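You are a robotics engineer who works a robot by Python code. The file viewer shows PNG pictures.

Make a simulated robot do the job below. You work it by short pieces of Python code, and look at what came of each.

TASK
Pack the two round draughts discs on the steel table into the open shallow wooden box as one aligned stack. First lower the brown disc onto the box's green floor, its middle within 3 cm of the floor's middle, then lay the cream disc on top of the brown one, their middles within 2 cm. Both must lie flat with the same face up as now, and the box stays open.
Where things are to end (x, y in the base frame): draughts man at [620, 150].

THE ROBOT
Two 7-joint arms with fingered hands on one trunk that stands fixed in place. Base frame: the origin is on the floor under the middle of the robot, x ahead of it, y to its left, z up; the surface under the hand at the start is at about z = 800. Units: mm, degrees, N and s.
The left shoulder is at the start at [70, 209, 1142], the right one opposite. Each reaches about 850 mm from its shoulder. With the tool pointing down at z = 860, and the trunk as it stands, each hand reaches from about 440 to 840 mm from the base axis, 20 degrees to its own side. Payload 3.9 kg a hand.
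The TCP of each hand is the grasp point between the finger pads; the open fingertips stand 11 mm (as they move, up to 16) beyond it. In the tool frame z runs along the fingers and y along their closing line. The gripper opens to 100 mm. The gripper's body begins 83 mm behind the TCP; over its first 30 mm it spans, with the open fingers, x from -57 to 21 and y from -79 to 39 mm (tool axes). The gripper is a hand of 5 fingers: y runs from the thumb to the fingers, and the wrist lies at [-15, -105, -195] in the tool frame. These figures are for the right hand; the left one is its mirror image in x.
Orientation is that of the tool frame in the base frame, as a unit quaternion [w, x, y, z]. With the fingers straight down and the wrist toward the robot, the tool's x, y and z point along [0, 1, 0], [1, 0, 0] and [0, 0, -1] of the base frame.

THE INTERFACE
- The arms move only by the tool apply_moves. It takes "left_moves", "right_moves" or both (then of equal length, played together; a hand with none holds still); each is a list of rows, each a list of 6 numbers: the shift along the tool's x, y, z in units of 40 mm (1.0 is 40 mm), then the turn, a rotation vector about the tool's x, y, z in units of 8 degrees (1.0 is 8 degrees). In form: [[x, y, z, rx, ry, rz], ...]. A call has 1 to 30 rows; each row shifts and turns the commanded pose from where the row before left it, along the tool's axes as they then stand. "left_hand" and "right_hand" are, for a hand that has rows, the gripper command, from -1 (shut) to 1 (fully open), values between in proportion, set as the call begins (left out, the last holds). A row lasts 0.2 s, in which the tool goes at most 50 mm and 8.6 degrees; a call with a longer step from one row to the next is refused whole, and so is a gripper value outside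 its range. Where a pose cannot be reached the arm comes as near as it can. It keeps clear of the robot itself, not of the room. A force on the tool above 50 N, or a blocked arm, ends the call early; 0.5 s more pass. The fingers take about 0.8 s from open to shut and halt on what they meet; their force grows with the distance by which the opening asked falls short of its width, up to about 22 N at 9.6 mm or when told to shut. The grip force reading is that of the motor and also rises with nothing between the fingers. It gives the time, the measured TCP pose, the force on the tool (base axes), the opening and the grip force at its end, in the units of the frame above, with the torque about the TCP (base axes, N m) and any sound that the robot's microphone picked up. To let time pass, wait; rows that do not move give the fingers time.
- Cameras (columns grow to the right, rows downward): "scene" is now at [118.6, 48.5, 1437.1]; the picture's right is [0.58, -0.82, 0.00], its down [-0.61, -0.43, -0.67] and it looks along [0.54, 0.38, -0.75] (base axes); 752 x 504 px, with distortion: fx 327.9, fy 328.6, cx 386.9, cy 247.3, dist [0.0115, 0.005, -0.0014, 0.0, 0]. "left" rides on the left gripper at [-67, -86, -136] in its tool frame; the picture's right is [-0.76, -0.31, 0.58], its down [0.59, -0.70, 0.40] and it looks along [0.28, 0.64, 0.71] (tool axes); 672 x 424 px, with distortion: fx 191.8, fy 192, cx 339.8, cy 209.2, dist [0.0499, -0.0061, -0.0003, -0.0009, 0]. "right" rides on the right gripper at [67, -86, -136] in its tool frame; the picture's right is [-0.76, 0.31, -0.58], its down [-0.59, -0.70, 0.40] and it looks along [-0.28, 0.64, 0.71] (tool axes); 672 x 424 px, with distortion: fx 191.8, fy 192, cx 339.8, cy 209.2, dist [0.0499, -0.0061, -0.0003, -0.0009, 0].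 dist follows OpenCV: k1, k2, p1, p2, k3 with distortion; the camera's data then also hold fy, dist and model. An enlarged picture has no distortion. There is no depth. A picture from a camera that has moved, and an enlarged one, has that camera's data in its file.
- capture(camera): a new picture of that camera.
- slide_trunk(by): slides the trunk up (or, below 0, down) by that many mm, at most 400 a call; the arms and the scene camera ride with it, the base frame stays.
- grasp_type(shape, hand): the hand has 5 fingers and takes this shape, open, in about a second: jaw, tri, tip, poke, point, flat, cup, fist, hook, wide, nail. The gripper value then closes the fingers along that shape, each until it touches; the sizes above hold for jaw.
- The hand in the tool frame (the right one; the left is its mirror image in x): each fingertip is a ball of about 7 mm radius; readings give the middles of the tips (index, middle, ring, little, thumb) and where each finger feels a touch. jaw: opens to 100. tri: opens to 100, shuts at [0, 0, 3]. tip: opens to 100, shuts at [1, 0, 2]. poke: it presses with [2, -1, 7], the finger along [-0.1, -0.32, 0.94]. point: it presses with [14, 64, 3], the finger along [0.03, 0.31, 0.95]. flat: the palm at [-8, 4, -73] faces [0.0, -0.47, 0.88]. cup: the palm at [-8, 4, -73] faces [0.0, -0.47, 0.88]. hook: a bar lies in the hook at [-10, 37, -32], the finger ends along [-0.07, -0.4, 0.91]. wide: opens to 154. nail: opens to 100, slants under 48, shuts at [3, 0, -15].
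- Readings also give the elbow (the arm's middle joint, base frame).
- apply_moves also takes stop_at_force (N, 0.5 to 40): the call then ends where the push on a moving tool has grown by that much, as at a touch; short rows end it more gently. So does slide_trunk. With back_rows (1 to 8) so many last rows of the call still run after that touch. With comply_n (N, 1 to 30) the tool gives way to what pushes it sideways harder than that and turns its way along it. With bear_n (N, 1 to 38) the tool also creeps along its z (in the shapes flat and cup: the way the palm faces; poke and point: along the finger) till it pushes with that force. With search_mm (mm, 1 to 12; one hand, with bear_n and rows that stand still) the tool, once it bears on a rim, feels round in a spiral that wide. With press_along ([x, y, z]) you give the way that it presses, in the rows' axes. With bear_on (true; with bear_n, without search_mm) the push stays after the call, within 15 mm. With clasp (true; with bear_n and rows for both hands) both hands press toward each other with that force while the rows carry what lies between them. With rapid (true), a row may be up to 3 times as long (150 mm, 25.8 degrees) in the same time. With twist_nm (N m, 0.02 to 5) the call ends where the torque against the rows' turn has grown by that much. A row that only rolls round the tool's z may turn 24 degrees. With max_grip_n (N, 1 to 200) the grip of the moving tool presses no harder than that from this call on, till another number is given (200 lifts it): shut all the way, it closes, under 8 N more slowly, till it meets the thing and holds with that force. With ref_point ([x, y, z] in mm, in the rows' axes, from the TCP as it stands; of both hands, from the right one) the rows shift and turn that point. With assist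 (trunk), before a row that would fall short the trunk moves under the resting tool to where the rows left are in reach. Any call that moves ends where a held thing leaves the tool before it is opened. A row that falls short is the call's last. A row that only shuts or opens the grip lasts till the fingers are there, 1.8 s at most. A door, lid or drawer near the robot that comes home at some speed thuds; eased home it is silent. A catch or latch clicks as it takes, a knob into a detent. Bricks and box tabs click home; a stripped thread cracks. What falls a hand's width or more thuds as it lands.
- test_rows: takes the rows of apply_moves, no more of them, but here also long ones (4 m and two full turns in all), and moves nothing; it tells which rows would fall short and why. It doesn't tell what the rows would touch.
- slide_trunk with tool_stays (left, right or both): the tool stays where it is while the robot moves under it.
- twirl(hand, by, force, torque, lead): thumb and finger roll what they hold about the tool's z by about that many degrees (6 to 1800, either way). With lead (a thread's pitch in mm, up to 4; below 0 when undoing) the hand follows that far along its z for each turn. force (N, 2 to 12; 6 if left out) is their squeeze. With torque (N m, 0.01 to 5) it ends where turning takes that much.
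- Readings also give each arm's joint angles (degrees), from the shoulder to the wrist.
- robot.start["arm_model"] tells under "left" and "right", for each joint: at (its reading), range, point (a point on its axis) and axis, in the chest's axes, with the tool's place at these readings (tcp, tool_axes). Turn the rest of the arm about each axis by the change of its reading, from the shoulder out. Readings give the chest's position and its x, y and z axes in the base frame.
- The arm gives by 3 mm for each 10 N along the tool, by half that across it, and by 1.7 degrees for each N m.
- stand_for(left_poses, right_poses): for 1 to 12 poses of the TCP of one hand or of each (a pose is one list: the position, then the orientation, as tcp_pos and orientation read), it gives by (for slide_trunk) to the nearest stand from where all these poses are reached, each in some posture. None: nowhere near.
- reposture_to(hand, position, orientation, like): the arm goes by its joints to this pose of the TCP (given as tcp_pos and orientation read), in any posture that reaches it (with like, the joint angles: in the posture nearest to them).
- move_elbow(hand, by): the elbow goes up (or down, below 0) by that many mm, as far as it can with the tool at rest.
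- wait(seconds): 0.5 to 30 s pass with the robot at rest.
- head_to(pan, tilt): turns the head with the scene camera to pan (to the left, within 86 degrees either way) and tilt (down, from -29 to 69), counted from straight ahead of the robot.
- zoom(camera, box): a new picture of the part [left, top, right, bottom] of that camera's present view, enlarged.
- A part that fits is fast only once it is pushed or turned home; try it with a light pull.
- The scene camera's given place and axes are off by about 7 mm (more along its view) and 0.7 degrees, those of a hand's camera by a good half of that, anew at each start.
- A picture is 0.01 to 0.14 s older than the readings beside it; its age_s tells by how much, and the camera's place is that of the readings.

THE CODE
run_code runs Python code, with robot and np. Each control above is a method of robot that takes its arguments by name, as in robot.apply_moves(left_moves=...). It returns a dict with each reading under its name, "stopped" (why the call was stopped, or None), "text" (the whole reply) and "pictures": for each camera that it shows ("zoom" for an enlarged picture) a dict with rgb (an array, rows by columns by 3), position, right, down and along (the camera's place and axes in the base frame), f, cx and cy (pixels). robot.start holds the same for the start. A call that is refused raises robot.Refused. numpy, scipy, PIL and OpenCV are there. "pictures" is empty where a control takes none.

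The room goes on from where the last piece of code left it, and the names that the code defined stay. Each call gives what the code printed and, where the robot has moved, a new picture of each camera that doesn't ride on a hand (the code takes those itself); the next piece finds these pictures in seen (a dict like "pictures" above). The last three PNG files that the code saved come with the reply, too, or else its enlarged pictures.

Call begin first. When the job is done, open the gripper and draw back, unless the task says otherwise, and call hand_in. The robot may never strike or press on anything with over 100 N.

Request:
begin()

```text
The code runs in /workdir/runs/start0.
time: 0.0
left_tcp_pos: [373.3, 470.2, 1034.6]
left_orientation: [0.0, 0.518, 0.855, 0.0]
left_contact_force: [-0.5, -0.1, 0.7]
left_moment: [-0.01, 0.01, -0.01]
left_gripper_width: 99.8
left_grasp_force: 0.0
left_shape: jaw
left_fingertips: [[-6.5, 54.9, -0.1], [10.6, 56.7, 4.0], [27.5, 58.1, -0.2], [43.0, 54.1, -21.5], [1.0, -58.6, 3.1]]
left_joint angles: [154.5, -18.1, -61.4, 131.3, -110.7, 49.6, 84.3]
left_elbow: [207.8, 143.7, 1391.1]
right_tcp_pos: [573.8, -0.7, 1132.3]
right_orientation: [0.0, 0.519, 0.855, 0.0]
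right_contact_force: [-0.7, 0.9, -0.2]
right_moment: [-0.02, -0.01, -0.02]
right_gripper_width: 100.1
right_grasp_force: 0.0
right_shape: jaw
right_fingertips: [[5.9, 55.4, -0.4], [-11.0, 56.7, 3.7], [-28.0, 57.3, -0.8], [-43.4, 52.4, -20.4], [-0.4, -58.4, 3.3]]
right_joint angles: [157.3, 8.1, 31.5, 91.7, -13.7, -42.3, 19.8]
right_elbow: [204.6, -232.1, 1396.2]
trunk travel left (down, up): [-784.0, 56.0]
chest position: [0.4, 0.6, 1141.2]
chest axes: [[1.0, 0.0, 0.0], [0.0, 1.0, 0.0], [0.0, 0.0, 1.0]]
head pan, tilt: [35.3, 48.3]
at 0 s; pictures: scene
```

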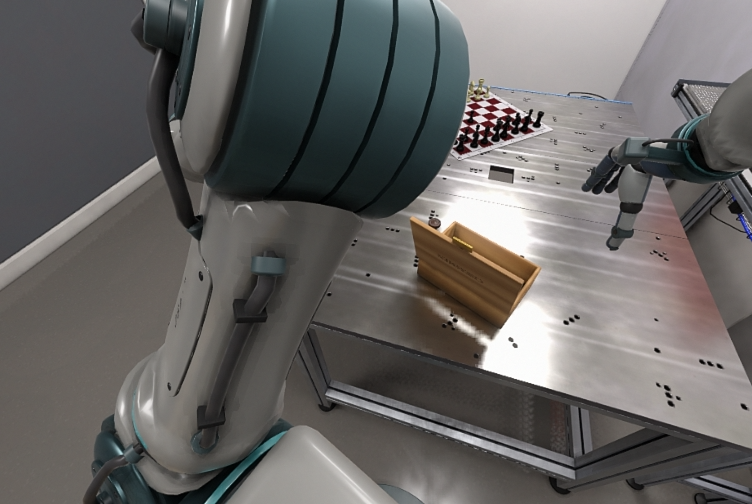

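```python
from PIL import Image
import json
def save(p,name,scale=1):
    im=Image.fromarray(p['rgb'].astype(np.uint8))
    if scale!=1: im=im.resize((int(im.width*scale),int(im.height*scale)),Image.LANCZOS)
    im.save(name)
print(robot.start.keys())
print(robot.start['arm_model'])
L=robot.capture(camera='left'); R=robot.capture(camera='right')
print(L.keys())
pl=L['pictures']['left']; pr=R['pictures']['right']
print({k:v for k,v in pl.items() if k!='rgb'})
print({k:v for k,v in pr.items() if k!='rgb'})
save(pl,'l.png',2); save(pr,'r.png',2)
Z=robot.zoom(camera='scene',box=[380,180,580,340]); save(Z['pictures']['zoom'],'z.png')
print({k:v for k,v in Z['pictures']['zoom'].items() if k!='rgb'})
```

```text
dict_keys(['stopped', 'text', 'time', 'left_tcp_pos', 'left_orientation', 'left_contact_force', 'left_moment', 'left_gripper_width', 'left_grasp_force', 'left_shape', 'left_fingertips', 'left_joint angles', 'left_elbow', 'right_tcp_pos', 'right_orientation', 'right_contact_force', 'right_moment', 'right_gripper_width', 'right_grasp_force', 'right_shape', 'right_fingertips', 'right_joint angles', 'right_elbow', 'trunk travel left (down, up)', 'chest position', 'chest axes', 'head pan, tilt', 'pictures', 'arm_model'])
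{'left': {'at': [154.53, -18.08, -61.38, 131.27, -110.69, 49.6, 84.29], 'range': [[-66.0, 170.0], [-23.0, 147.0], [-147.0, 147.0], [2.0, 144.0], [-164.0, 164.0], [-164.0, 164.0], [-172.0, 172.0]], 'point': [[70.0, 139.5, 0.0], [70.0, 208.7, 0.0], [105.3, 181.9, 74.2], [204.1, 144.1, 248.5], [239.4, 243.2, 210.6], [272.3, 433.7, 87.8], [301.6, 449.1, 43.9]], 'axis': [[0.0, -1.0, 0.0], [-0.9028, 0.0, 0.43], [-0.4088, 0.3103, -0.8582], [-0.7286, 0.4553, 0.5117], [-0.1434, -0.8319, 0.536], [-0.8372, -0.5338, -0.1193], [-0.5338, -0.2784, 0.7985]], 'slides': [False, False, False, False, False, False, False], 'tcp': [372.5, 469.1, -107.1], 'tool_axes': [[-0.4624, 0.8867, 0.0001], [0.8867, 0.4624, 0.0002], [0.0002, 0.0001, -1.0]]}, 'right': {'at': [157.29, 8.11, 31.48, 91.72, -13.67, -42.3, 19.79], 'range': [[-66.0, 170.0], [-23.0, 147.0], [-147.0, 147.0], [2.0, 144.0], [-164.0, 164.0], [-164.0, 164.0], [-172.0, 172.0]], 'point': [[70.0, -139.5, 0.0], [70.0, -208.8, 0.0], [103.0, -221.0, 78.9], [204.3, -234.1, 255.4], [303.0, -181.6, 251.1], [487.0, -62.3, 185.0], [516.4, -47.0, 141.1]], 'axis': [[0.0, -1.0, 0.0], [0.9225, 0.0, -0.3861], [0.3822, -0.1411, 0.9132], [-0.4353, 0.8443, 0.3126], [0.8033, 0.521, -0.2886], [0.8513, -0.4754, -0.2221], [0.5348, 0.2783, -0.7979]], 'slides': [False, False, False, False, False, False, False], 'tcp': [573.6, -0.3, -9.8], 'tool_axes': [[-0.4619, 0.8869, -0.0003], [0.8869, 0.4619, 0.0013], [0.0013, 0.0003, -1.0]]}}
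dict_keys(['stopped', 'text', 'taken', 'pictures'])
{'position': array([ 326.4,  369.8, 1170.4]), 'right': array([ 0.0787, -0.8135, -0.5763]), 'down': array([-0.8955,  0.1963, -0.3993]), 'along': array([ 0.438 ,  0.5476, -0.7131]), 'f': 191.8, 'cx': 339.8, 'cy': 209.2, 'fy': 192.0, 'dist': array([ 0.0499, -0.0061, -0.0003, -0.0009,  0.    ]), 'model': 'radial', 'age_s': 0.092}
{'position': array([ 468. ,   18.7, 1267.7]), 'right': array([ 0.6203, -0.5302,  0.578 ]), 'down': array([-0.3519, -0.8467, -0.3989]), 'along': array([ 0.7009,  0.0441, -0.7119]), 'f': 191.8, 'cx': 339.8, 'cy': 209.2, 'fy': 192.0, 'dist': array([ 0.0499, -0.0061, -0.0003, -0.0009,  0.    ]), 'model': 'radial', 'age_s': 0.081}
{'position': array([ 118.6,   48.5, 1437.1]), 'right': array([ 0.5774, -0.8165,  0.    ]), 'down': array([-0.6094, -0.4309, -0.6656]), 'along': array([ 0.5434,  0.3843, -0.7463]), 'f': 1034.5, 'cx': 83.6, 'cy': 211.5, 'age_s': 0.09}
at 0 s; pictures: l.png, r.png, z.png
```

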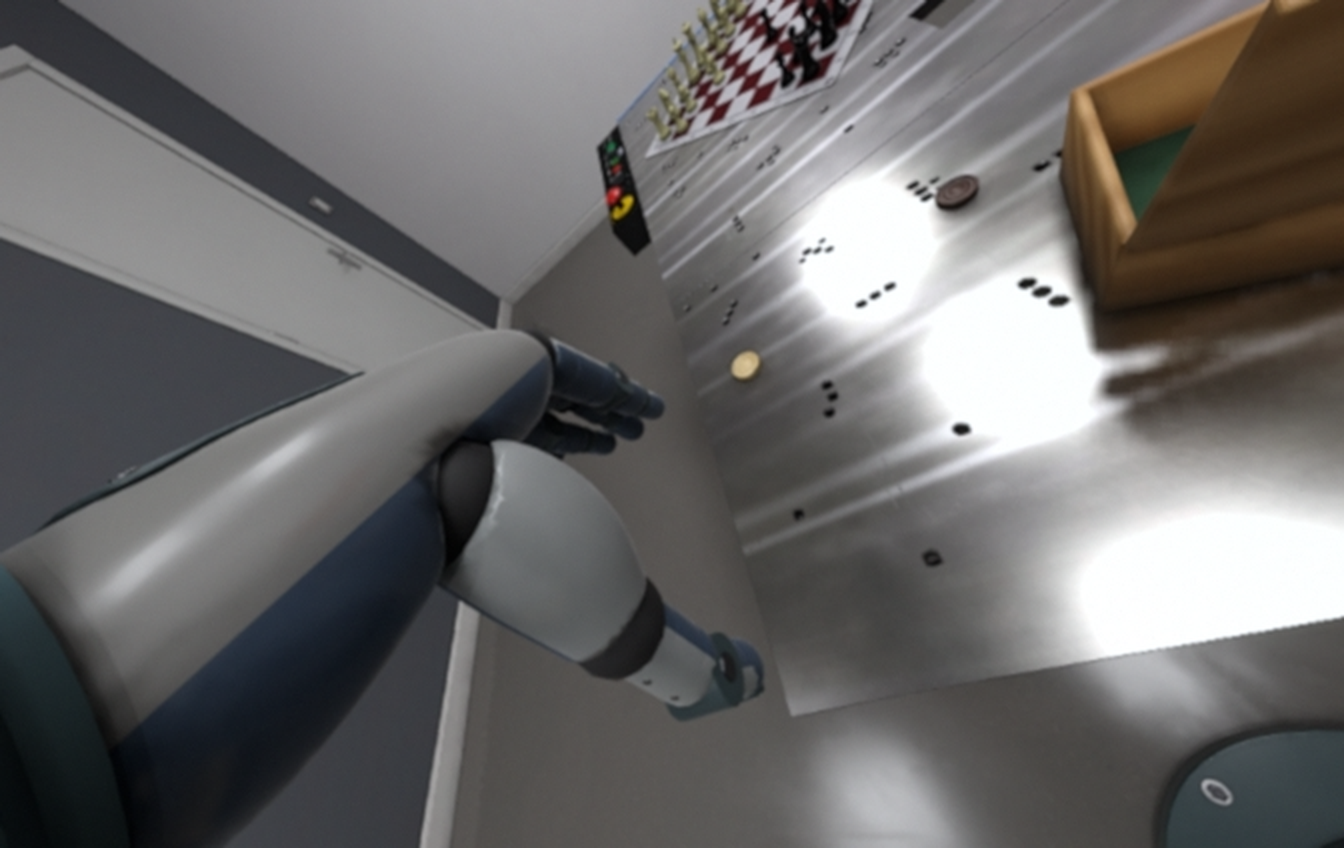

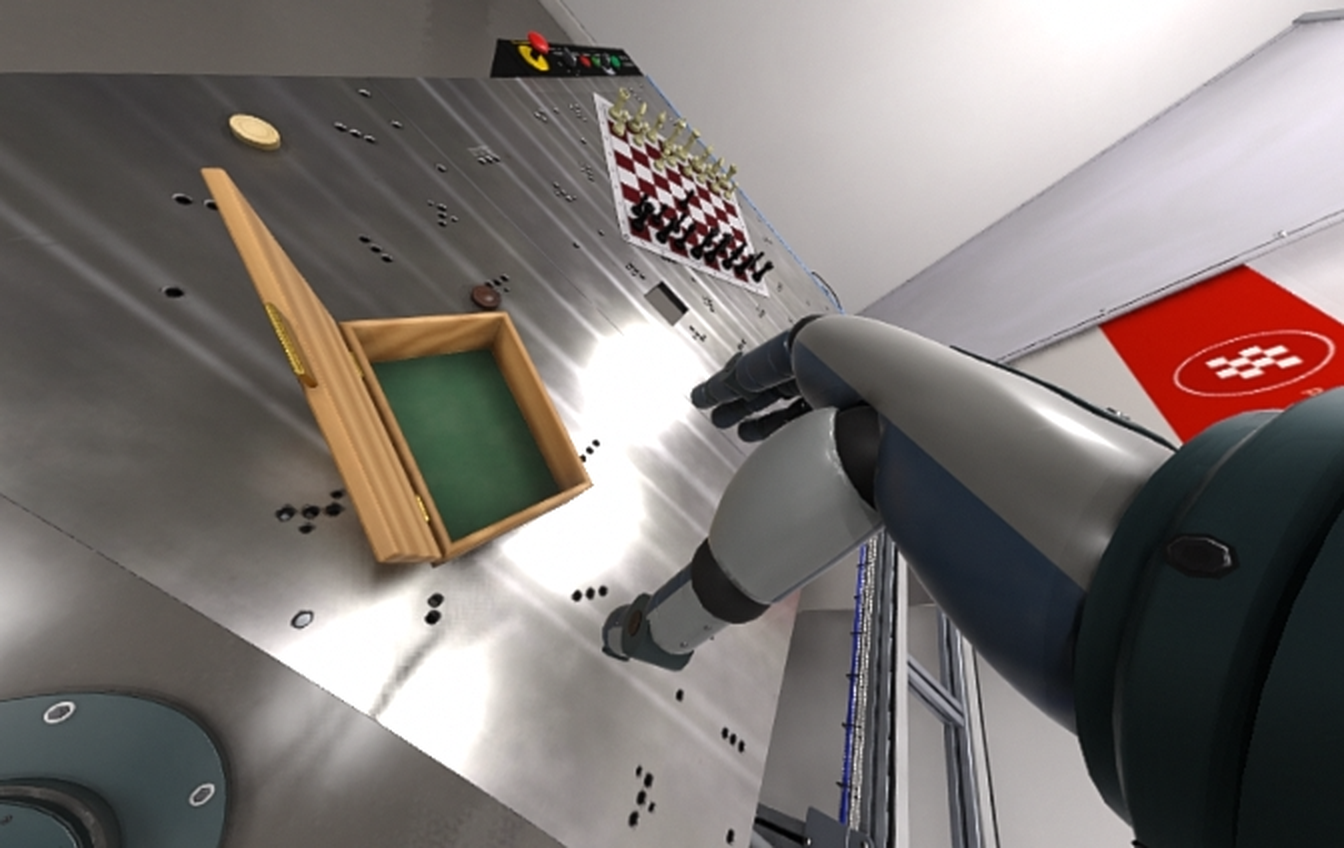

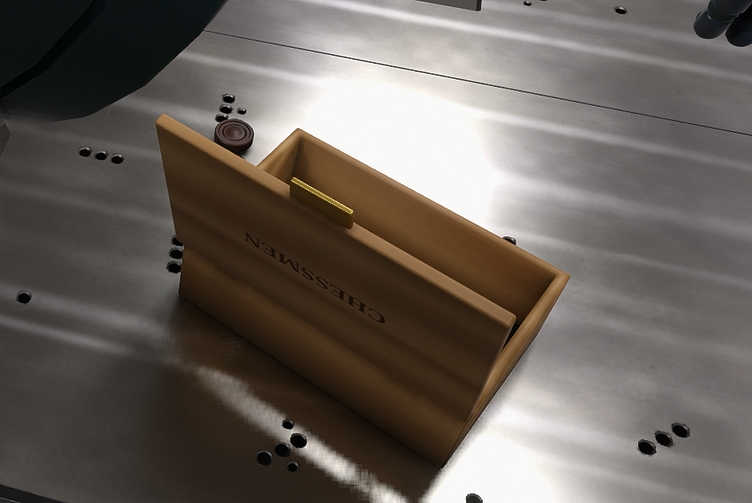

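```python
import cv2
from scipy.spatial.transform import Rotation as Rot
def ray(p,u,v):
    f=p['f']; fy=p.get('fy',f)
    if 'dist' in p and p['dist'] is not None:
        K=np.array([[f,0,p['cx']],[0,fy,p['cy']],[0,0,1.]])
        xy=cv2.undistortPointsIter(np.array([[[u,v]]],float),K,np.array(p['dist'],float),None,None,(3,100,1e-10))[0,0]
    else: xy=np.array([(u-p['cx'])/f,(v-p['cy'])/fy])
    d=xy[0]*np.array(p['right'])+xy[1]*np.array(p['down'])+np.array(p['along'])
    return np.array(p['position'],float),d/np.linalg.norm(d)
def onz(p,u,v,z):
    o,d=ray(p,u,v); return o+d*(z-o[2])/d[2]
def proj(p,X):
    X=np.atleast_2d(X).astype(float)-np.array(p['position'])
    c=np.stack([X@p['right'],X@p['down'],X@p['along']],1)
    f=p['f']; fy=p.get('fy',f)
    K=np.array([[f,0,p['cx']],[0,fy,p['cy']],[0,0,1.]])
    D=np.array(p['dist'],float) if 'dist' in p else np.zeros(5)
    return cv2.projectPoints(c,np.zeros(3),np.zeros(3),K,D)[0][:,0]
def tri(*obs):
    A=np.zeros((3,3));b=np.zeros(3);rs=[]
    for p,u,v in obs:
        o,d=ray(p,u,v);M=np.eye(3)-np.outer(d,d);A+=M;b+=M@o;rs.append((o,M))
    X=np.linalg.solve(A,b)
    return X.round(1),[round(float(np.linalg.norm(M@(X-o))),1) for o,M in rs]
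pz=Z['pictures']['zoom']; pl0=pl; pr0=pr; pz0=pz
print('brown',tri((pl,957/2,190/2),(pr,486/2,295/2),(pz,234,131)))
print('cream',tri((pl,745/2,365/2),(pr,255/2,130/2)))
print('far left top',tri((pl,1075/2,90/2),(pr,507/2,312/2),(pz,299,128)))
print('far right top',tri((pr,592/2,485/2),(pz,571,276)))
print('lid top left',tri((pr,203/2,169/2),(pz,157,120)))
print('lid top right',tri((pr,379/2,561/2),(pz,508,328)))
print('near left bottom',tri((pl,1103/2,310/2),(pz,180,292)))
print('near right bottom',onz(pz,443,467,800))
print('holes',tri((pl,1042/2,291/2),(pz,175,253)), tri((pl,875/2,295/2),(pz,101,155),(pr,376/2,249/2)), tri((pz,663,438),(pr,590/2,593/2)))
Z2=robot.zoom(camera='right',box=[90,40,330,300]); save(Z2['pictures']['zoom'],'z.png')
Z3=robot.zoom(camera='right',box=[100,45,160,85]); save(Z3['pictures']['zoom'],'z2.png')
Z4=robot.zoom(camera='scene',box=[415,205,460,235]); save(Z4['pictures']['zoom'],'z3.png')
```

```text
brown (array([728.6, 317. , 813.9]), [1.9, 1.6, 3.4])
cream (array([605.6, 555.1, 803.6]), [0.2, 0.2])
far left top (array([700.6, 249.1, 878.9]), [2.7, 3.0, 5.4])
far right top (array([695.2,  27.7, 852.7]), [0.6, 0.6])
lid top left (array([ 509.6,  272.5, 1018.2]), [2.0, 2.0])
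lid top right (array([ 489. ,   47.9, 1009.4]), [1.0, 1.0])
near left bottom (array([549.6, 263.4, 813.1]), [1.0, 1.0])
near right bottom [533.79217219  44.45149817 800.        ]
holes (array([581.9, 287.6, 811.2]), [1.5, 1.5]) (array([646.7, 402.7, 800.1]), [0.9, 1.6, 0.7]) (array([656.1, -78.1, 784.4]), [4.1, 4.1])
at 0 s; pictures: z.png, z2.png, z3.png
```

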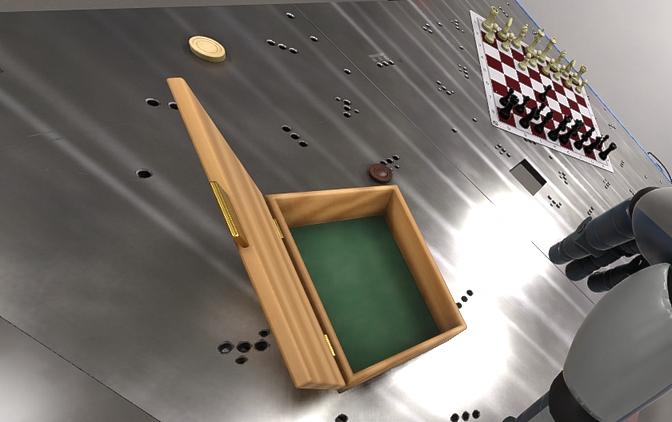

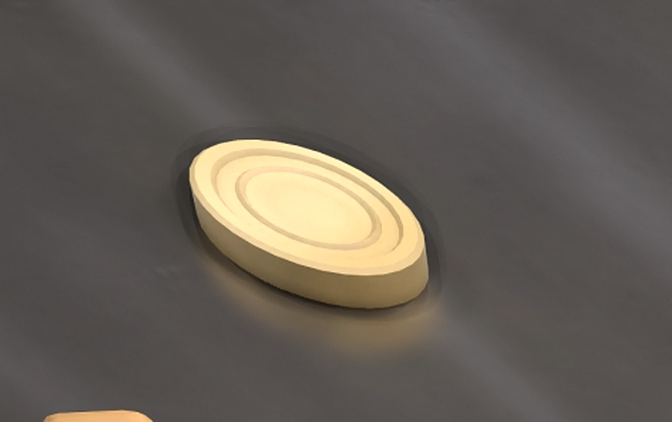

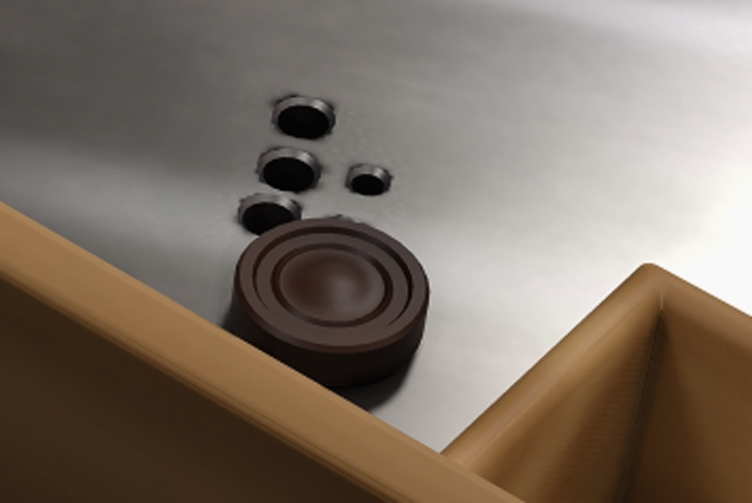

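```python
from scipy.optimize import least_squares
AM=robot.start['arm_model']
S=dict(robot.start)
def upd(r):
    for k,v in r.items():
        if k not in('pictures','text'): S[k]=v
    return r
def q2R(q): return Rot.from_quat([q[1],q[2],q[3],q[0]]).as_matrix()
def R2q(R):
    q=Rot.from_matrix(R).as_quat(); return [float(q[3]),float(q[0]),float(q[1]),float(q[2])]
def pose(h='left'): return np.array(S[h+'_tcp_pos'],float),q2R(S[h+'_orientation'])
def fk(q,h='left',chest=None):
    m=AM[h]; R=np.eye(3); t=np.zeros(3); pts=[];axs=[]
    for i in range(7):
        a=np.array(m['axis'][i],float); a/=np.linalg.norm(a); p=np.array(m['point'][i],float)
        pts.append(R@p+t); axs.append(R@a)
        Ri=Rot.from_rotvec(a*np.radians(q[i]-m['at'][i])).as_matrix()
        t=R@(p-Ri@p)+t; R=R@Ri
    c=np.array(S['chest position'] if chest is None else chest,float)
    return R@np.array(m['tcp'])+t+c, R@np.array(m['tool_axes']).T, np.array(pts)+c, np.array(axs)
def Rdown(waz,lean=0):
    # waz: azimuth (deg) of the wrist side (-y tool); lean about tool y
    a=np.radians(waz); y=-np.array([np.cos(a),np.sin(a),0]); z=np.array([0,0,-1.]); x=np.cross(y,z)
    return np.stack([x,y,z],1)@Rot.from_rotvec([0,np.radians(lean),0]).as_matrix()
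def rows_to(P,R,h='left',step=30,astep=6,start=None,n=None):
    p0,R0=pose(h) if start is None else start
    P=np.array(P,float); rv=Rot.from_matrix(R0.T@R).as_rotvec()
    if n is None: n=max(1,int(np.ceil(max(np.linalg.norm(P-p0)/step,np.degrees(np.linalg.norm(rv))/astep))))
    rows=[];Rc=R0
    for i in range(n):
        d=Rc.T@(P-p0)/n
        rows.append([float(x) for x in list(d/40)+list(np.degrees(rv/n)/8)])
        Rc=Rc@Rot.from_rotvec(rv/n).as_matrix()
    return rows
def show(h='left'):
    p,R=pose(h)
    print('t',S['time'],h,p,'waz %.1f'%np.degrees(np.arctan2(-R[1,1],-R[0,1])),'z',R[:,2].round(3),'F',S[h+'_contact_force'],'w',S[h+'_gripper_width'],'g',S[h+'_grasp_force'],'stop',S['stopped'])
    print('   q',S[h+'_joint angles'],'elbow',S[h+'_elbow'],'chest',S['chest position'])
def go(P,R=None,h='left',step=30,astep=6,**kw):
    if R is None: R=pose(h)[1]
    rows=rows_to(P,R,h,step,astep)
    for i in range(0,len(rows),30):
        r=upd(robot.apply_moves(**{h+'_moves':rows[i:i+30]},**kw))
        if r['stopped']: break
    show(h); return r
def test(P,R=None,h='left'):
    if R is None: R=pose(h)[1]
    r=robot.test_rows(**{h+'_moves':rows_to(P,R,h,45,8)}); print(r['text']); return r
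def cap(c): return robot.capture(camera=c)['pictures'][c]
def zoom(c,box): return robot.zoom(camera=c,box=[int(round(b)) for b in box])['pictures']['zoom']
print(fk(S['left_joint angles'])[:2], pose())
show(); show('right')
def ik(P,R,q0,swivel=None,h='left',chest=None):
    rg=np.array(AM[h]['range'])
    def f(q):
        p,Rr,pts,_=fk(q,h,chest)
        r=list((p-P)/2)+list(np.degrees(Rot.from_matrix(R.T@Rr).as_rotvec()))
        if swivel is not None:
            s,e,w=pts[1],pts[3],pts[5]; u=(w-s)/np.linalg.norm(w-s)
            up=np.array([0,0,1.])-u*u[2]; up/=np.linalg.norm(up); lf=np.cross(up,u)
            ang=np.degrees(np.arctan2((e-s)@lf,(e-s)@up)); r.append(((ang-swivel+180)%360-180)*0.2)
        else: r+=list((q-q0)*0.002)
        return r
    s=least_squares(f,np.clip(q0,rg[:,0]+1,rg[:,1]-1),bounds=(rg[:,0],rg[:,1]))
    return s.x,s.cost
def segdist(a,b,pts):
    d=b-a; t=np.clip((pts-a)@d/(d@d),0,1); return np.linalg.norm(pts-(a+t[:,None]*d),axis=1).min()
lidA=np.array([510,272,1018.]);lidB=np.array([489,48,1012.]);hA=np.array([548,265,870.]);hB=np.array([530,42,870.])
LID=np.array([(1-s)*((1-t)*lidA+t*lidB)+s*((1-t)*hA+t*hB) for s in np.linspace(0,1,15) for t in np.linspace(0,1,30)])
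q0=np.array(S['left_joint angles'])
for waz in (60,75,90,105):
  for sw in (0,30,60):
    R=Rdown(waz);P=np.array([625,160,812.]);ch=[0.4,0.6,1195]
    best=None
    for qq in (q0,np.array([100,20,0,40,0,50,0.]),np.array([100,20,0,40,90,-50,0.])):
        q,c=ik(P,R,qq,sw,chest=ch)
        if best is None or c<best[1]: best=(q,c)
    q,c=best;_,_,pts,_=fk(q,chest=ch)
    print(waz,sw,q.round(0),round(c,2),'elb',pts[3].round(0),'wr',pts[5].round(0),'fore-lid',round(segdist(pts[3],pts[5],LID)))
```

```text
(array([ 372.62427775,  469.69498439, 1033.91752688]), array([[-4.62810499e-01,  8.86485604e-01, -5.50172505e-04],
       [ 8.86485699e-01,  4.62810708e-01,  1.08210066e-04],
       [ 4.54362348e-04, -4.61219288e-04, -9.99999868e-01]])) (array([ 373.3,  470.2, 1034.6]), array([[-0.46300241,  0.88635702,  0.        ],
       [ 0.88635702,  0.46300241,  0.        ],
       [ 0.        ,  0.        , -1.        ]]))
t 0.0 left [ 373.3  470.2 1034.6] waz -152.4 z [ 0.  0. -1.] F [-0.5, -0.1, 0.7] w 99.8 g 0.0 stop None
   q [154.5, -18.1, -61.4, 131.3, -110.7, 49.6, 84.3] elbow [207.8, 143.7, 1391.1] chest [0.4, 0.6, 1141.2]
t 0.0 right [ 5.7380e+02 -7.0000e-01  1.1323e+03] waz -152.5 z [ 0.  0. -1.] F [-0.7, 0.9, -0.2] w 100.1 g 0.0 stop None
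   q [157.3, 8.1, 31.5, 91.7, -13.7, -42.3, 19.8] elbow [204.6, -232.1, 1396.2] chest [0.4, 0.6, 1141.2]
60 0 [  68.   -0. -147.   11.  -41.  118.   13.] 11.72 elb [ 347.  225. 1111.] wr [ 670.  242. 1013.] fore-lid 44
60 30 [  68.    6.  147.   11.  -78. -113.  -85.] 11.9 elb [ 347.  225. 1111.] wr [ 670.  242. 1013.] fore-lid 44
60 60 [  68.    6.  147.   11.  -78. -113.  -85.] 11.9 elb [ 347.  225. 1111.] wr [ 670.  242. 1013.] fore-lid 44
75 0 [ 81.   5.   1.  16.  65. -98. -90.] 0.0 elb [ 349.  232. 1121.] wr [ 667.  258. 1007.] fore-lid 44
75 30 [ 80.   9.  31.  16.  34. -96. -87.] 0.0 elb [ 348.  238. 1119.] wr [ 667.  258. 1007.] fore-lid 43
75 60 [ 77.  12.  61.  16.   4. -97. -83.] 0.0 elb [ 347.  243. 1114.] wr [ 667.  258. 1007.] fore-lid 41
90 0 [ 95.   6.  -0.  44.  63. -75. -98.] 0.0 elb [ 359.  238. 1192.] wr [ 640.  265. 1007.] fore-lid 63
90 30 [ 93.  17.  28.  44.  28. -69. -89.] 0.0 elb [ 351.  281. 1181.] wr [ 640.  265. 1007.] fore-lid 58
90 60 [ 84.  26.  58.  44.  -6. -71. -77.] 0.0 elb [ 338.  312. 1151.] wr [ 640.  265. 1007.] fore-lid 47
105 0 [ 102.    6.   -1.   58. -145.   59.   48.] 0.0 elb [ 357.  239. 1227.] wr [ 612.  265. 1007.] fore-lid 59
105 30 [ 99.  21.  25.  58.  26. -51. -87.] 0.0 elb [ 345.  300. 1211.] wr [ 612.  265. 1007.] fore-lid 53
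105 60 [ 88.  33.  56.  58. -14. -53. -68.] 0.0 elb [ 326.  344. 1168.] wr [ 612.  265. 1007.] fore-lid 43
at 0 s; pictures: none, as the robot has not moved
```

```python
views={'s0':seen['scene'] if 'scene' in seen else None,'l0':pl0,'r0':pr0,'sz0':pz0,'rz0':Z2['pictures']['zoom']}
r=upd(robot.slide_trunk(by=50)); show()
test([560,520,1060],Rdown(150))
test([680,60,1150],Rdown(225),'right')
```

```text
t 1.2 left [ 372.9  470.  1085.3] waz -152.4 z [ 0.  0. -1.] F [-0.4, 0.0, 0.0] w 99.8 g 0.0 stop None
   q [154.5, -18.1, -61.4, 131.3, -110.7, 49.7, 84.3] elbow [205.7, 142.8, 1442.3] chest [-0.4, -0.8, 1192.6]
every row is in reach
left fingertips at the last pose, as now bent (base frame): [[604.0, 486.0, 1060.0], [614.0, 500.0, 1056.0], [624.0, 514.0, 1060.0], [628.0, 529.0, 1081.0], [509.0, 548.0, 1057.0]]
every row is in reach
right fingertips at the last pose, as now bent (base frame): [[715.0, 103.0, 1151.0], [729.0, 92.0, 1147.0], [741.0, 80.0, 1151.0], [748.0, 67.0, 1172.0], [640.0, 19.0, 1147.0]]
at 1 s; pictures: scene
```

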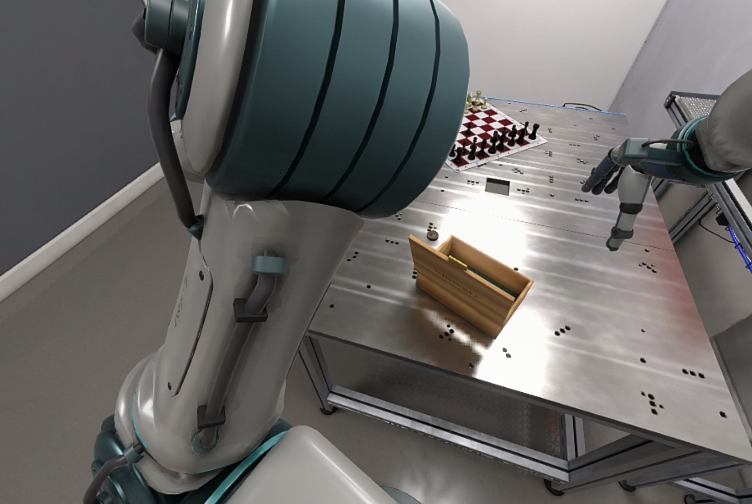

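```python
show('right')
go([560,520,1060],Rdown(150))
go([690,40,1150],Rdown(225),'right')
views['l1']=cap('left');views['r1']=cap('right')
save(views['l1'],'l.png',2);save(views['r1'],'r.png',2)
```

```text
t 1.2 right [ 5.7300e+02 -1.0000e-01  1.1824e+03] waz -152.5 z [-0.001 -0.002 -1.   ] F [-0.5, -0.3, -0.8] w 100.1 g 0.0 stop None
   q [157.3, 8.1, 31.4, 91.8, -13.6, -42.3, 19.8] elbow [207.6, -234.6, 1447.8] chest [-0.4, -0.8, 1192.6]
t 3.8 left [ 558.3  518.7 1061. ] waz 149.8 z [-0.005  0.001 -1.   ] F [-0.2, -0.4, -0.4] w 99.8 g 0.0 stop None
   q [133.2, 21.3, -44.2, 65.7, -142.9, 81.4, 58.5] elbow [277.2, 334.5, 1355.8] chest [0.5, -0.2, 1192.3]
t 5.3 right [ 692.    41.  1147.2] waz -135.0 z [-0.002  0.001 -1.   ] F [0.7, 0.6, 0.1] w 100.1 g 0.0 stop None
   q [122.8, 0.7, 44.3, 44.6, -7.3, -62.0, -3.8] elbow [322.3, -192.5, 1333.7] chest [0.9, -0.5, 1192.1]
at 5 s; pictures: scene, l.png, r.png
```

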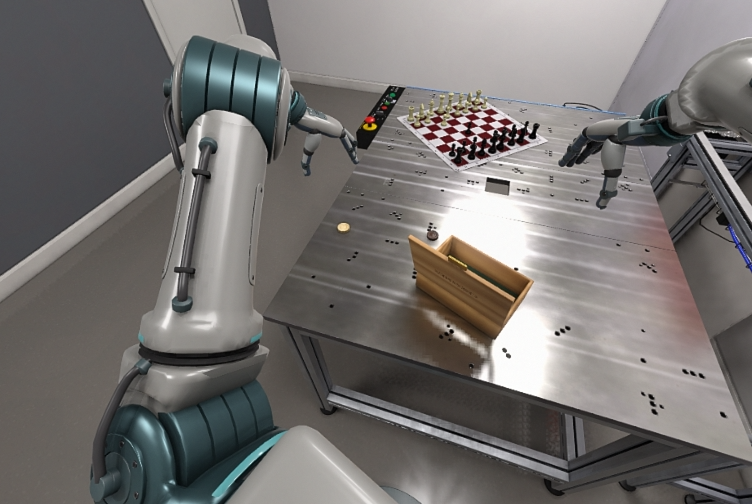

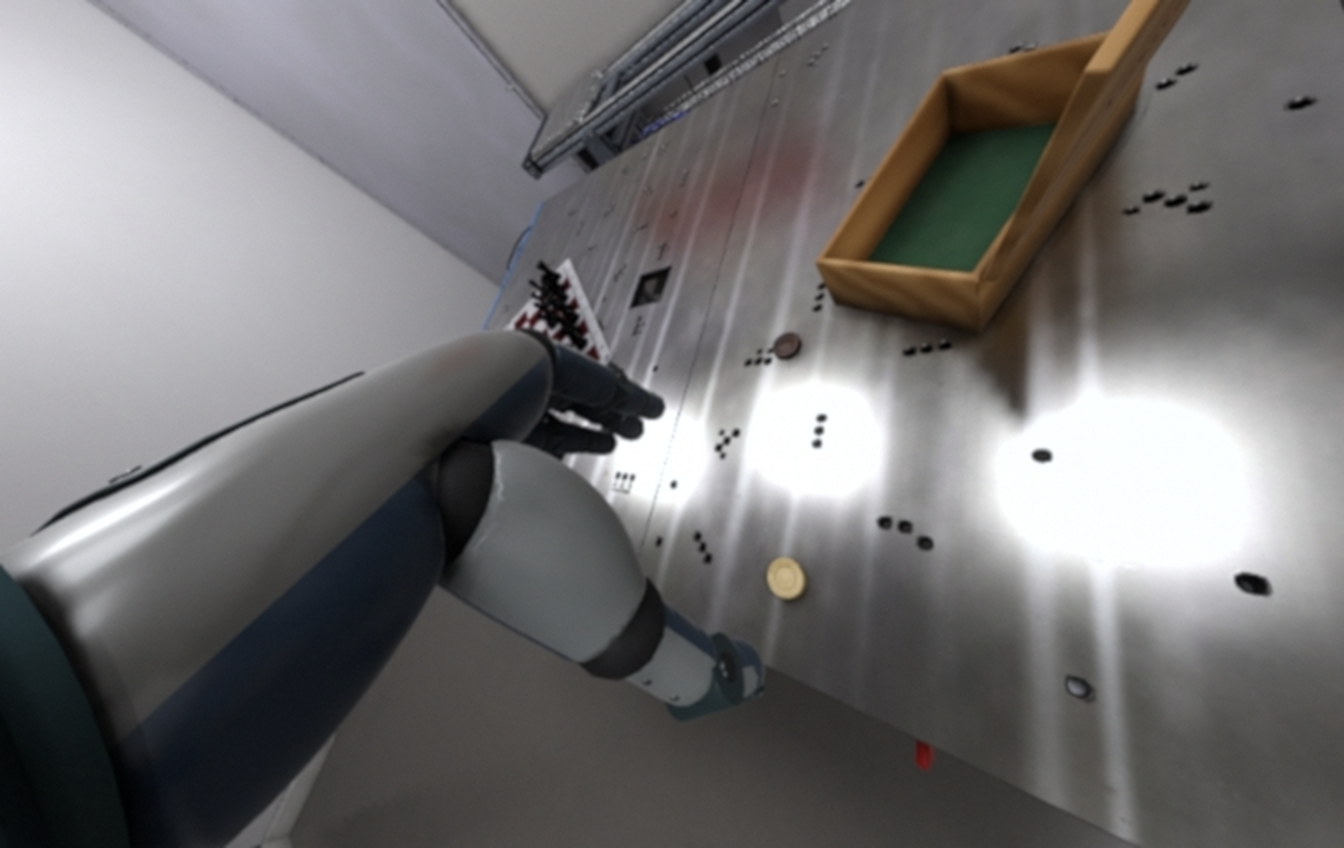

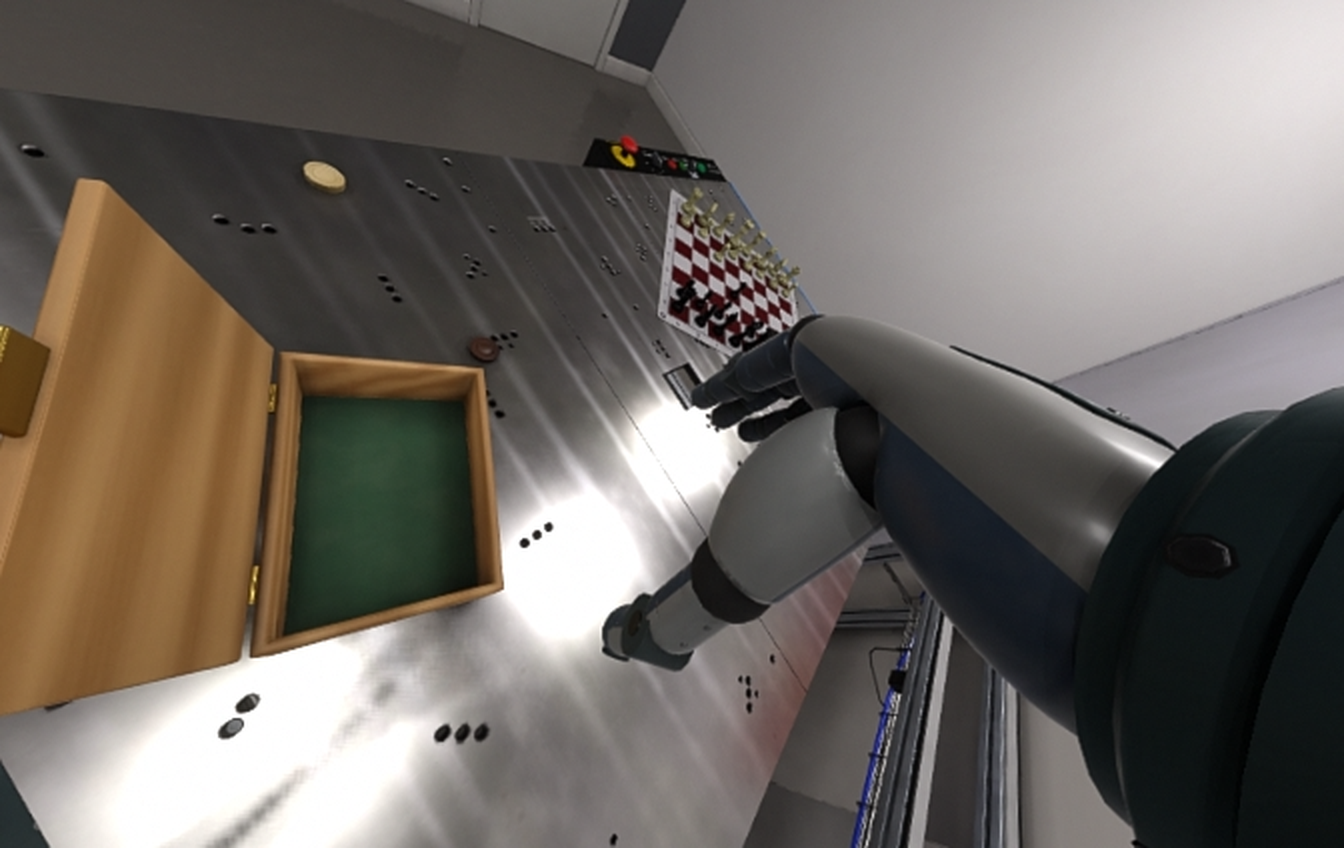

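```python
views['s1']=cap('scene')
views['sz1']=zoom('scene',[300,170,600,370])
go([660,400,980],Rdown(130))
views['l2']=cap('left'); views['r2']=cap('right')
save(views['l2'],'l.png',2);save(views['r2'],'r.png',2);save(views['sz1'],'z.png',2)
```

```text
t 7.2 left [660.6 401.  982.6] waz 129.9 z [ 0.002  0.001 -1.   ] F [0.7, -0.1, 0.2] w 99.8 g 0.1 stop None
   q [110.8, 18.1, -29.4, 42.3, -142.6, 85.0, 56.7] elbow [330.4, 310.2, 1267.1] chest [0.3, 0.9, 1193.5]
at 7 s; pictures: scene, l.png, r.png, z.png
```

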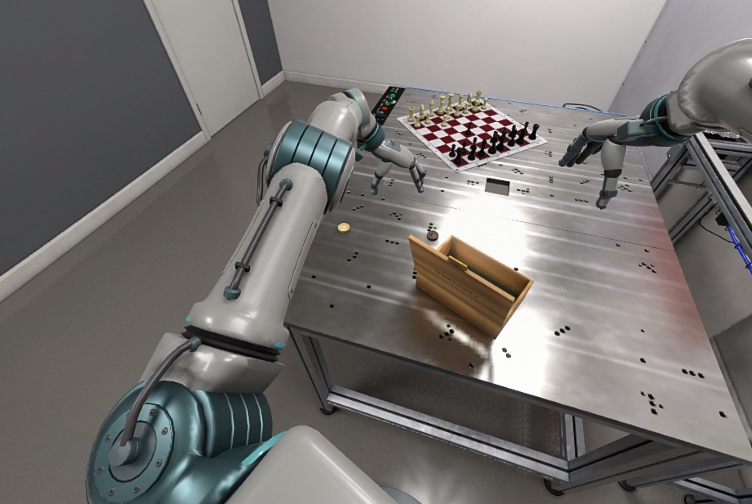

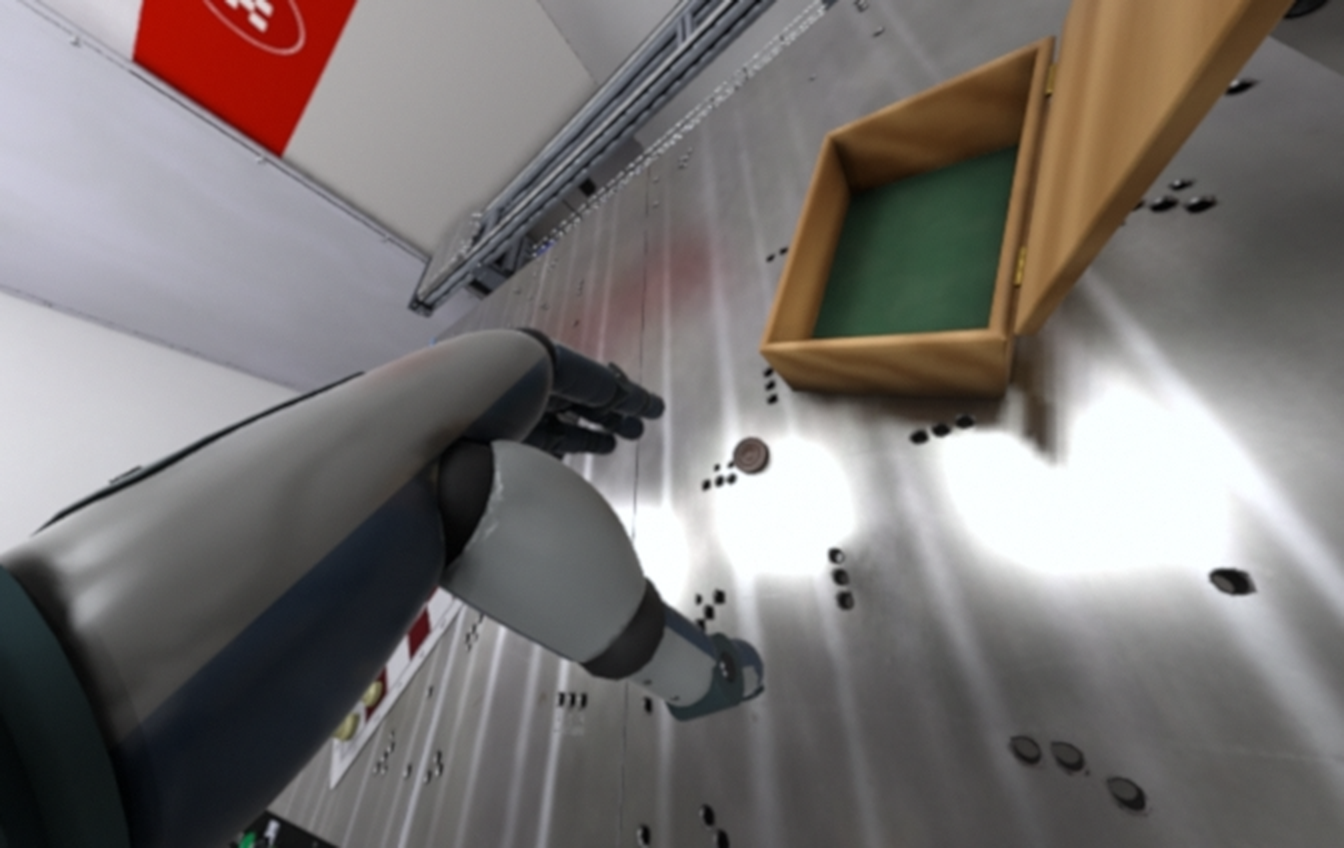

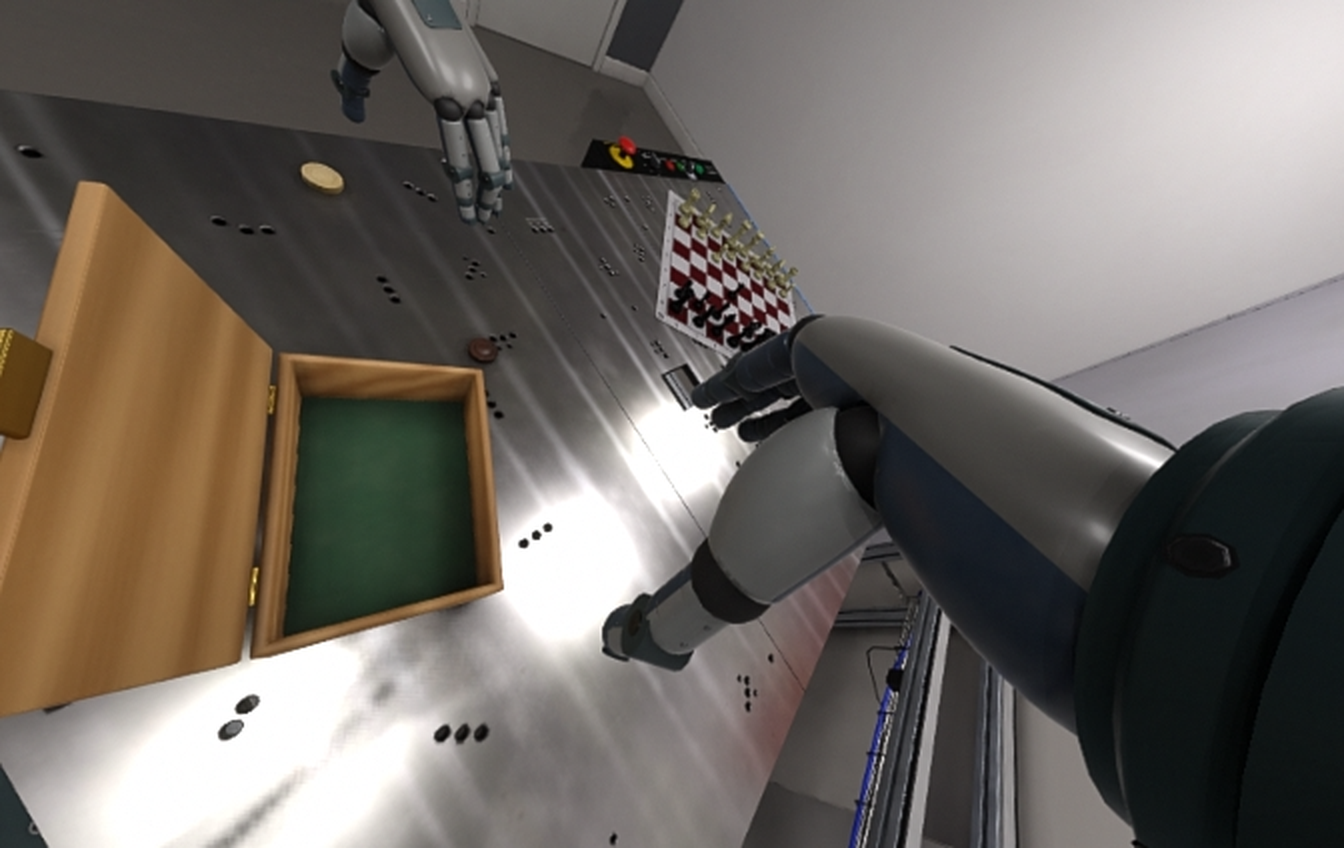

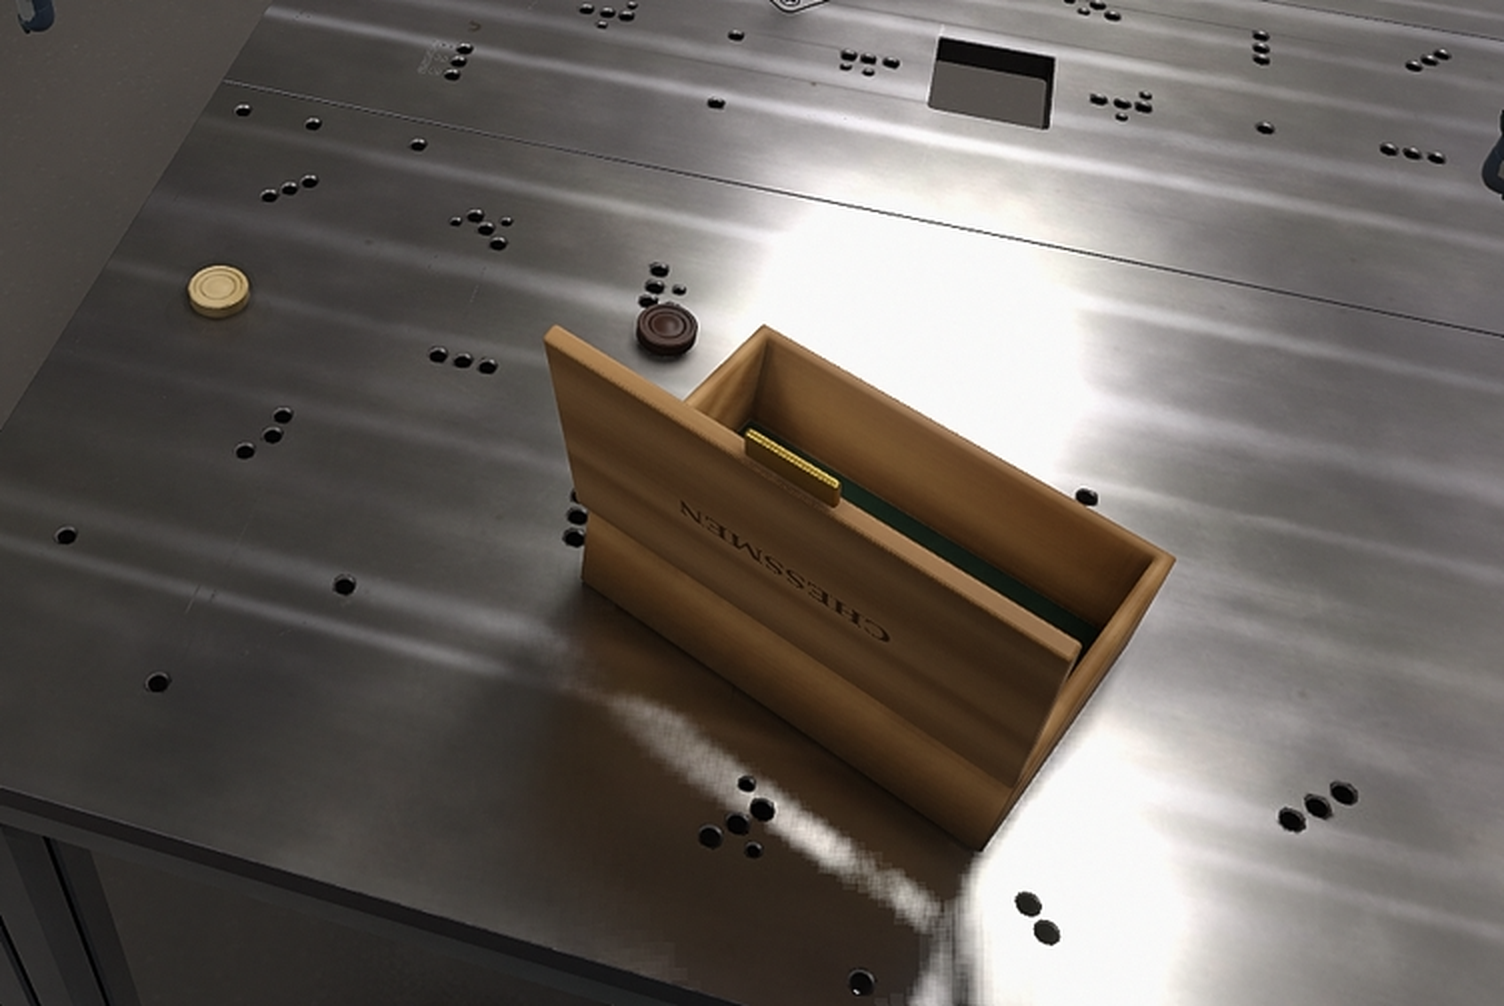

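```python
O={ # name: {view:(u,v)} in displayed (2x) px, sz0 in 1x
'A':{'l0':(1042,291),'l1':(927,348),'l2':(941,430),'sz0':(175,253),'sz1':(577,516)},
'B':{'l0':(875,295),'l1':(819,430),'l2':(840,577),'r0':(376,249),'r1':(390,288),'sz0':(101,155),'sz1':(463,360)},
'C':{'sz0':(663,438),'r0':(590,593),'r1':(462,733),'sz1':(1318,806)},
'D':{'l0':(961,429),'l1':(1042,455),'l2':(1230,581),'r0':(173,291),'sz0':(24,297),'sz1':(344,585)},
'E':{'l0':(832,397),'l1':(905,526),'l2':(1067,756),'r1':(248,228),'sz1':(273,435)},
'F':{'r1':(537,535),'r0':(590,450),'l2':(783,251)},
'G':{'sz0':(283,450),'r0':(311,512),'l1':(1176,201),'l2':(1162,204),'sz1':(737,824)},
'H':{'l0':(798,514),'l1':(1078,686),'r1':(32,151),'sz1':(66,535)},
'I':{'r0':(435,601),'r1':(247,703),'l1':(1166,83),'sz1':(1028,904)},
'J':{'l0':(932,558),'l1':(1251,583),'sz1':(158,682)},
'K':{'l1':(1300,103),'l2':(1240,87),'r0':(302,619),'sz1':(862,982)},
'M':{'l2':(706,484),'l1':(748,363),'r1':(514,333),'r0':(505,278),'sz1':(659,270),'sz0':(229,98)},
'N':{'l1':(702,547),'l2':(722,838),'r1':(422,190),'r0':(355,132),'sz1':(290,188),'l0':(730,312)},
'brown':{'l0':(957,190),'l1':(788,345),'l2':(751,454),'r0':(486,295),'r1':(484,348),'sz0':(234,131),'sz1':(667,326)},
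'cream':{'l0':(745,365),'l1':(786,578),'r0':(255,129),'r1':(325,175),'sz1':(219,286)},
'FL':{'l0':(1072,90),'l1':(816,262),'l2':(759,349),'r0':(508,312),'r1':(485,367),'sz0':(299,128),'sz1':(765,324)},
'FR':{'l1':(944,71),'l2':(828,133),'r0':(592,485),'r1':(504,589),'sz0':(571,276),'sz1':(1176,558)},
'NL':{'l1':(980,280),'l2':(1008,337),'r1':(281,351),'r0':(340,322)},
'NR':{'l2':(1054,37),'r1':(251,657),'r0':(444,562)},
'NLb':{'l0':(1103,310),'l1':(979,333),'l2':(1004,396),'sz0':(180,292),'sz1':(583,581)},
'lidLo':{'r0':(203,169),'r1':(79,178),'sz0':(156,121),'sz1':(544,339),'l1':(1108,72)},
'lidLi':{'r0':(221,168),'r1':(103,181),'sz0':(163,114),'sz1':(555,325),'l1':(1086,69)},
'lidRo':{'r0':(379,561),'sz0':(508,328),'sz1':(1072,658)},
'fFL':{'r0':(490,349),'r1':(465,402)},
'fFR':{'l1':(951,134),'l2':(850,192)},
}
def corr(p,x):
    q=dict(p); Rc=np.stack([p['right'],p['down'],p['along']],1); U,_,Vt=np.linalg.svd(Rc); Rc=U@Vt
    q['position']=np.array(p['position'])+Rc@x[:3]; R2=Rc@Rot.from_rotvec(np.radians(x[3:6])).as_matrix()
    q['right'],q['down'],q['along']=R2.T; return q
def px(v,uv): return np.array(uv,float) if v=='sz0' else (np.array(uv,float)+0.5)/2-0.5
names=list(O); ci={'l':0,'r':1,'s':2}
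def BA():
    X0=np.array([tri(*[(views[v],*px(v,uv)) for v,uv in O[n].items()])[0] for n in names])
    def f(x):
        C=x[:18].reshape(3,6); zt=x[18]; X=x[19:].reshape(-1,3); r=[]
        V={v:corr(p,C[ci[v[0]]]) for v,p in views.items() if p is not None}
        for i,n in enumerate(names):
            for v,uv in O[n].items():
                r+=list((proj(V[v],X[i])[0]-px(v,uv))/(1.5 if v[0]=='s' else 0.7))
            if len(n)==1: r.append((X[i,2]-zt)/0.3)
        r+=list((C/np.array([[2.5]*3+[.3]*3]*2+[[5]*3+[.5]*3])).ravel())
        return np.array(r)
    s=least_squares(f,np.r_[np.zeros(18),800,X0.ravel()],loss='soft_l1')
    return s
s=BA(); CC=s.x[:18].reshape(3,6); ZT=s.x[18]; PT=dict(zip(names,s.x[19:].reshape(-1,3)))
np.set_printoptions(suppress=True,precision=2,linewidth=150)
print(CC,ZT,np.sqrt(np.mean(s.fun**2)))
for n in names: print(n,PT[n].round(1),[round(float(np.linalg.norm(proj(corr(views[v],CC[ci[v[0]]]),PT[n])[0]-px(v,uv))),1) for v,uv in O[n].items()])
```

```text
[[  1.8   -7.04   5.39  -0.24  -0.49   0.28]
 [ -1.36  -0.09  -1.98   0.56   0.13   0.04]
 [  0.81  -3.48 -14.34   0.2   -0.19  -0.79]] 809.4535621637285 0.681920417512934
A [589.3 292.4 809.5] [0.5, 0.2, 0.1, 0.8, 0.3]
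B [644.5 405.7 809.4] [0.3, 0.2, 0.4, 0.7, 0.5, 0.5, 0.3]
C [648.7 -73.1 809.5] [0.8, 0.3, 0.6, 0.7]
D [482.  364.  809.4] [0.2, 0.3, 0.4, 1.1, 0.9, 0.3]
E [537.  457.8 809.5] [0.4, 0.2, 0.2, 0.6, 0.6]
F [745.5  75.1 809.4] [0.5, 0.2, 0.5]
G [484.3 137.6 809.4] [0.7, 0.1, 0.7, 0.6, 1.1]
H [420.9 500.1 809.5] [0.3, 0.4, 1.0, 0.4]
I [525.3  15.6 809.5] [0.2, 0.2, 0.6, 0.6]
J [383.4 401.8 809.5] [0.5, 0.4, 0.4]
K [450.8  59.7 809.5] [0.6, 0.6, 0.5, 0.4]
M [775.6 353.4 809.5] [0.5, 0.5, 0.7, 0.4, 0.4, 0.6]
N [700.9 579.6 809.5] [0.6, 0.4, 0.9, 0.1, 0.1, 0.5]
brown [728.8 322.  819.1] [0.0, 0.5, 0.2, 0.2, 0.2, 1.3, 0.2]
cream [601.5 552.  816.6] [0.4, 0.6, 0.8, 0.6, 0.9]
FL [703.5 255.1 882.4] [0.5, 0.3, 0.9, 0.7, 1.1, 1.2, 0.5]
FR [681.2  29.5 883.1] [0.1, 0.2, 0.9, 0.7, 0.7, 0.4]
NL [555.2 267.9 882.6] [0.3, 1.0, 0.7, 1.6]
NR [535.3  42.  879.4] [0.7, 0.4, 2.2]
NLb [556.8 268.  810.3] [0.8, 0.9, 0.4, 0.4, 1.4]
lidLo [ 506.8  272.8 1026. ] [2.3, 1.3, 1.2, 0.5, 0.3]
lidLi [ 513.7  271.8 1028.4] [1.3, 1.0, 0.6, 1.0, 0.3]
lidRo [ 486.9   47.5 1025.7] [0.2, 1.2, 1.7]
fFL [695.2 247.1 816.6] [0.0, 0.0]
fFR [677.9  32.4 817.3] [0.4, 0.3]
at 7 s; pictures: none, as the robot has not moved
```

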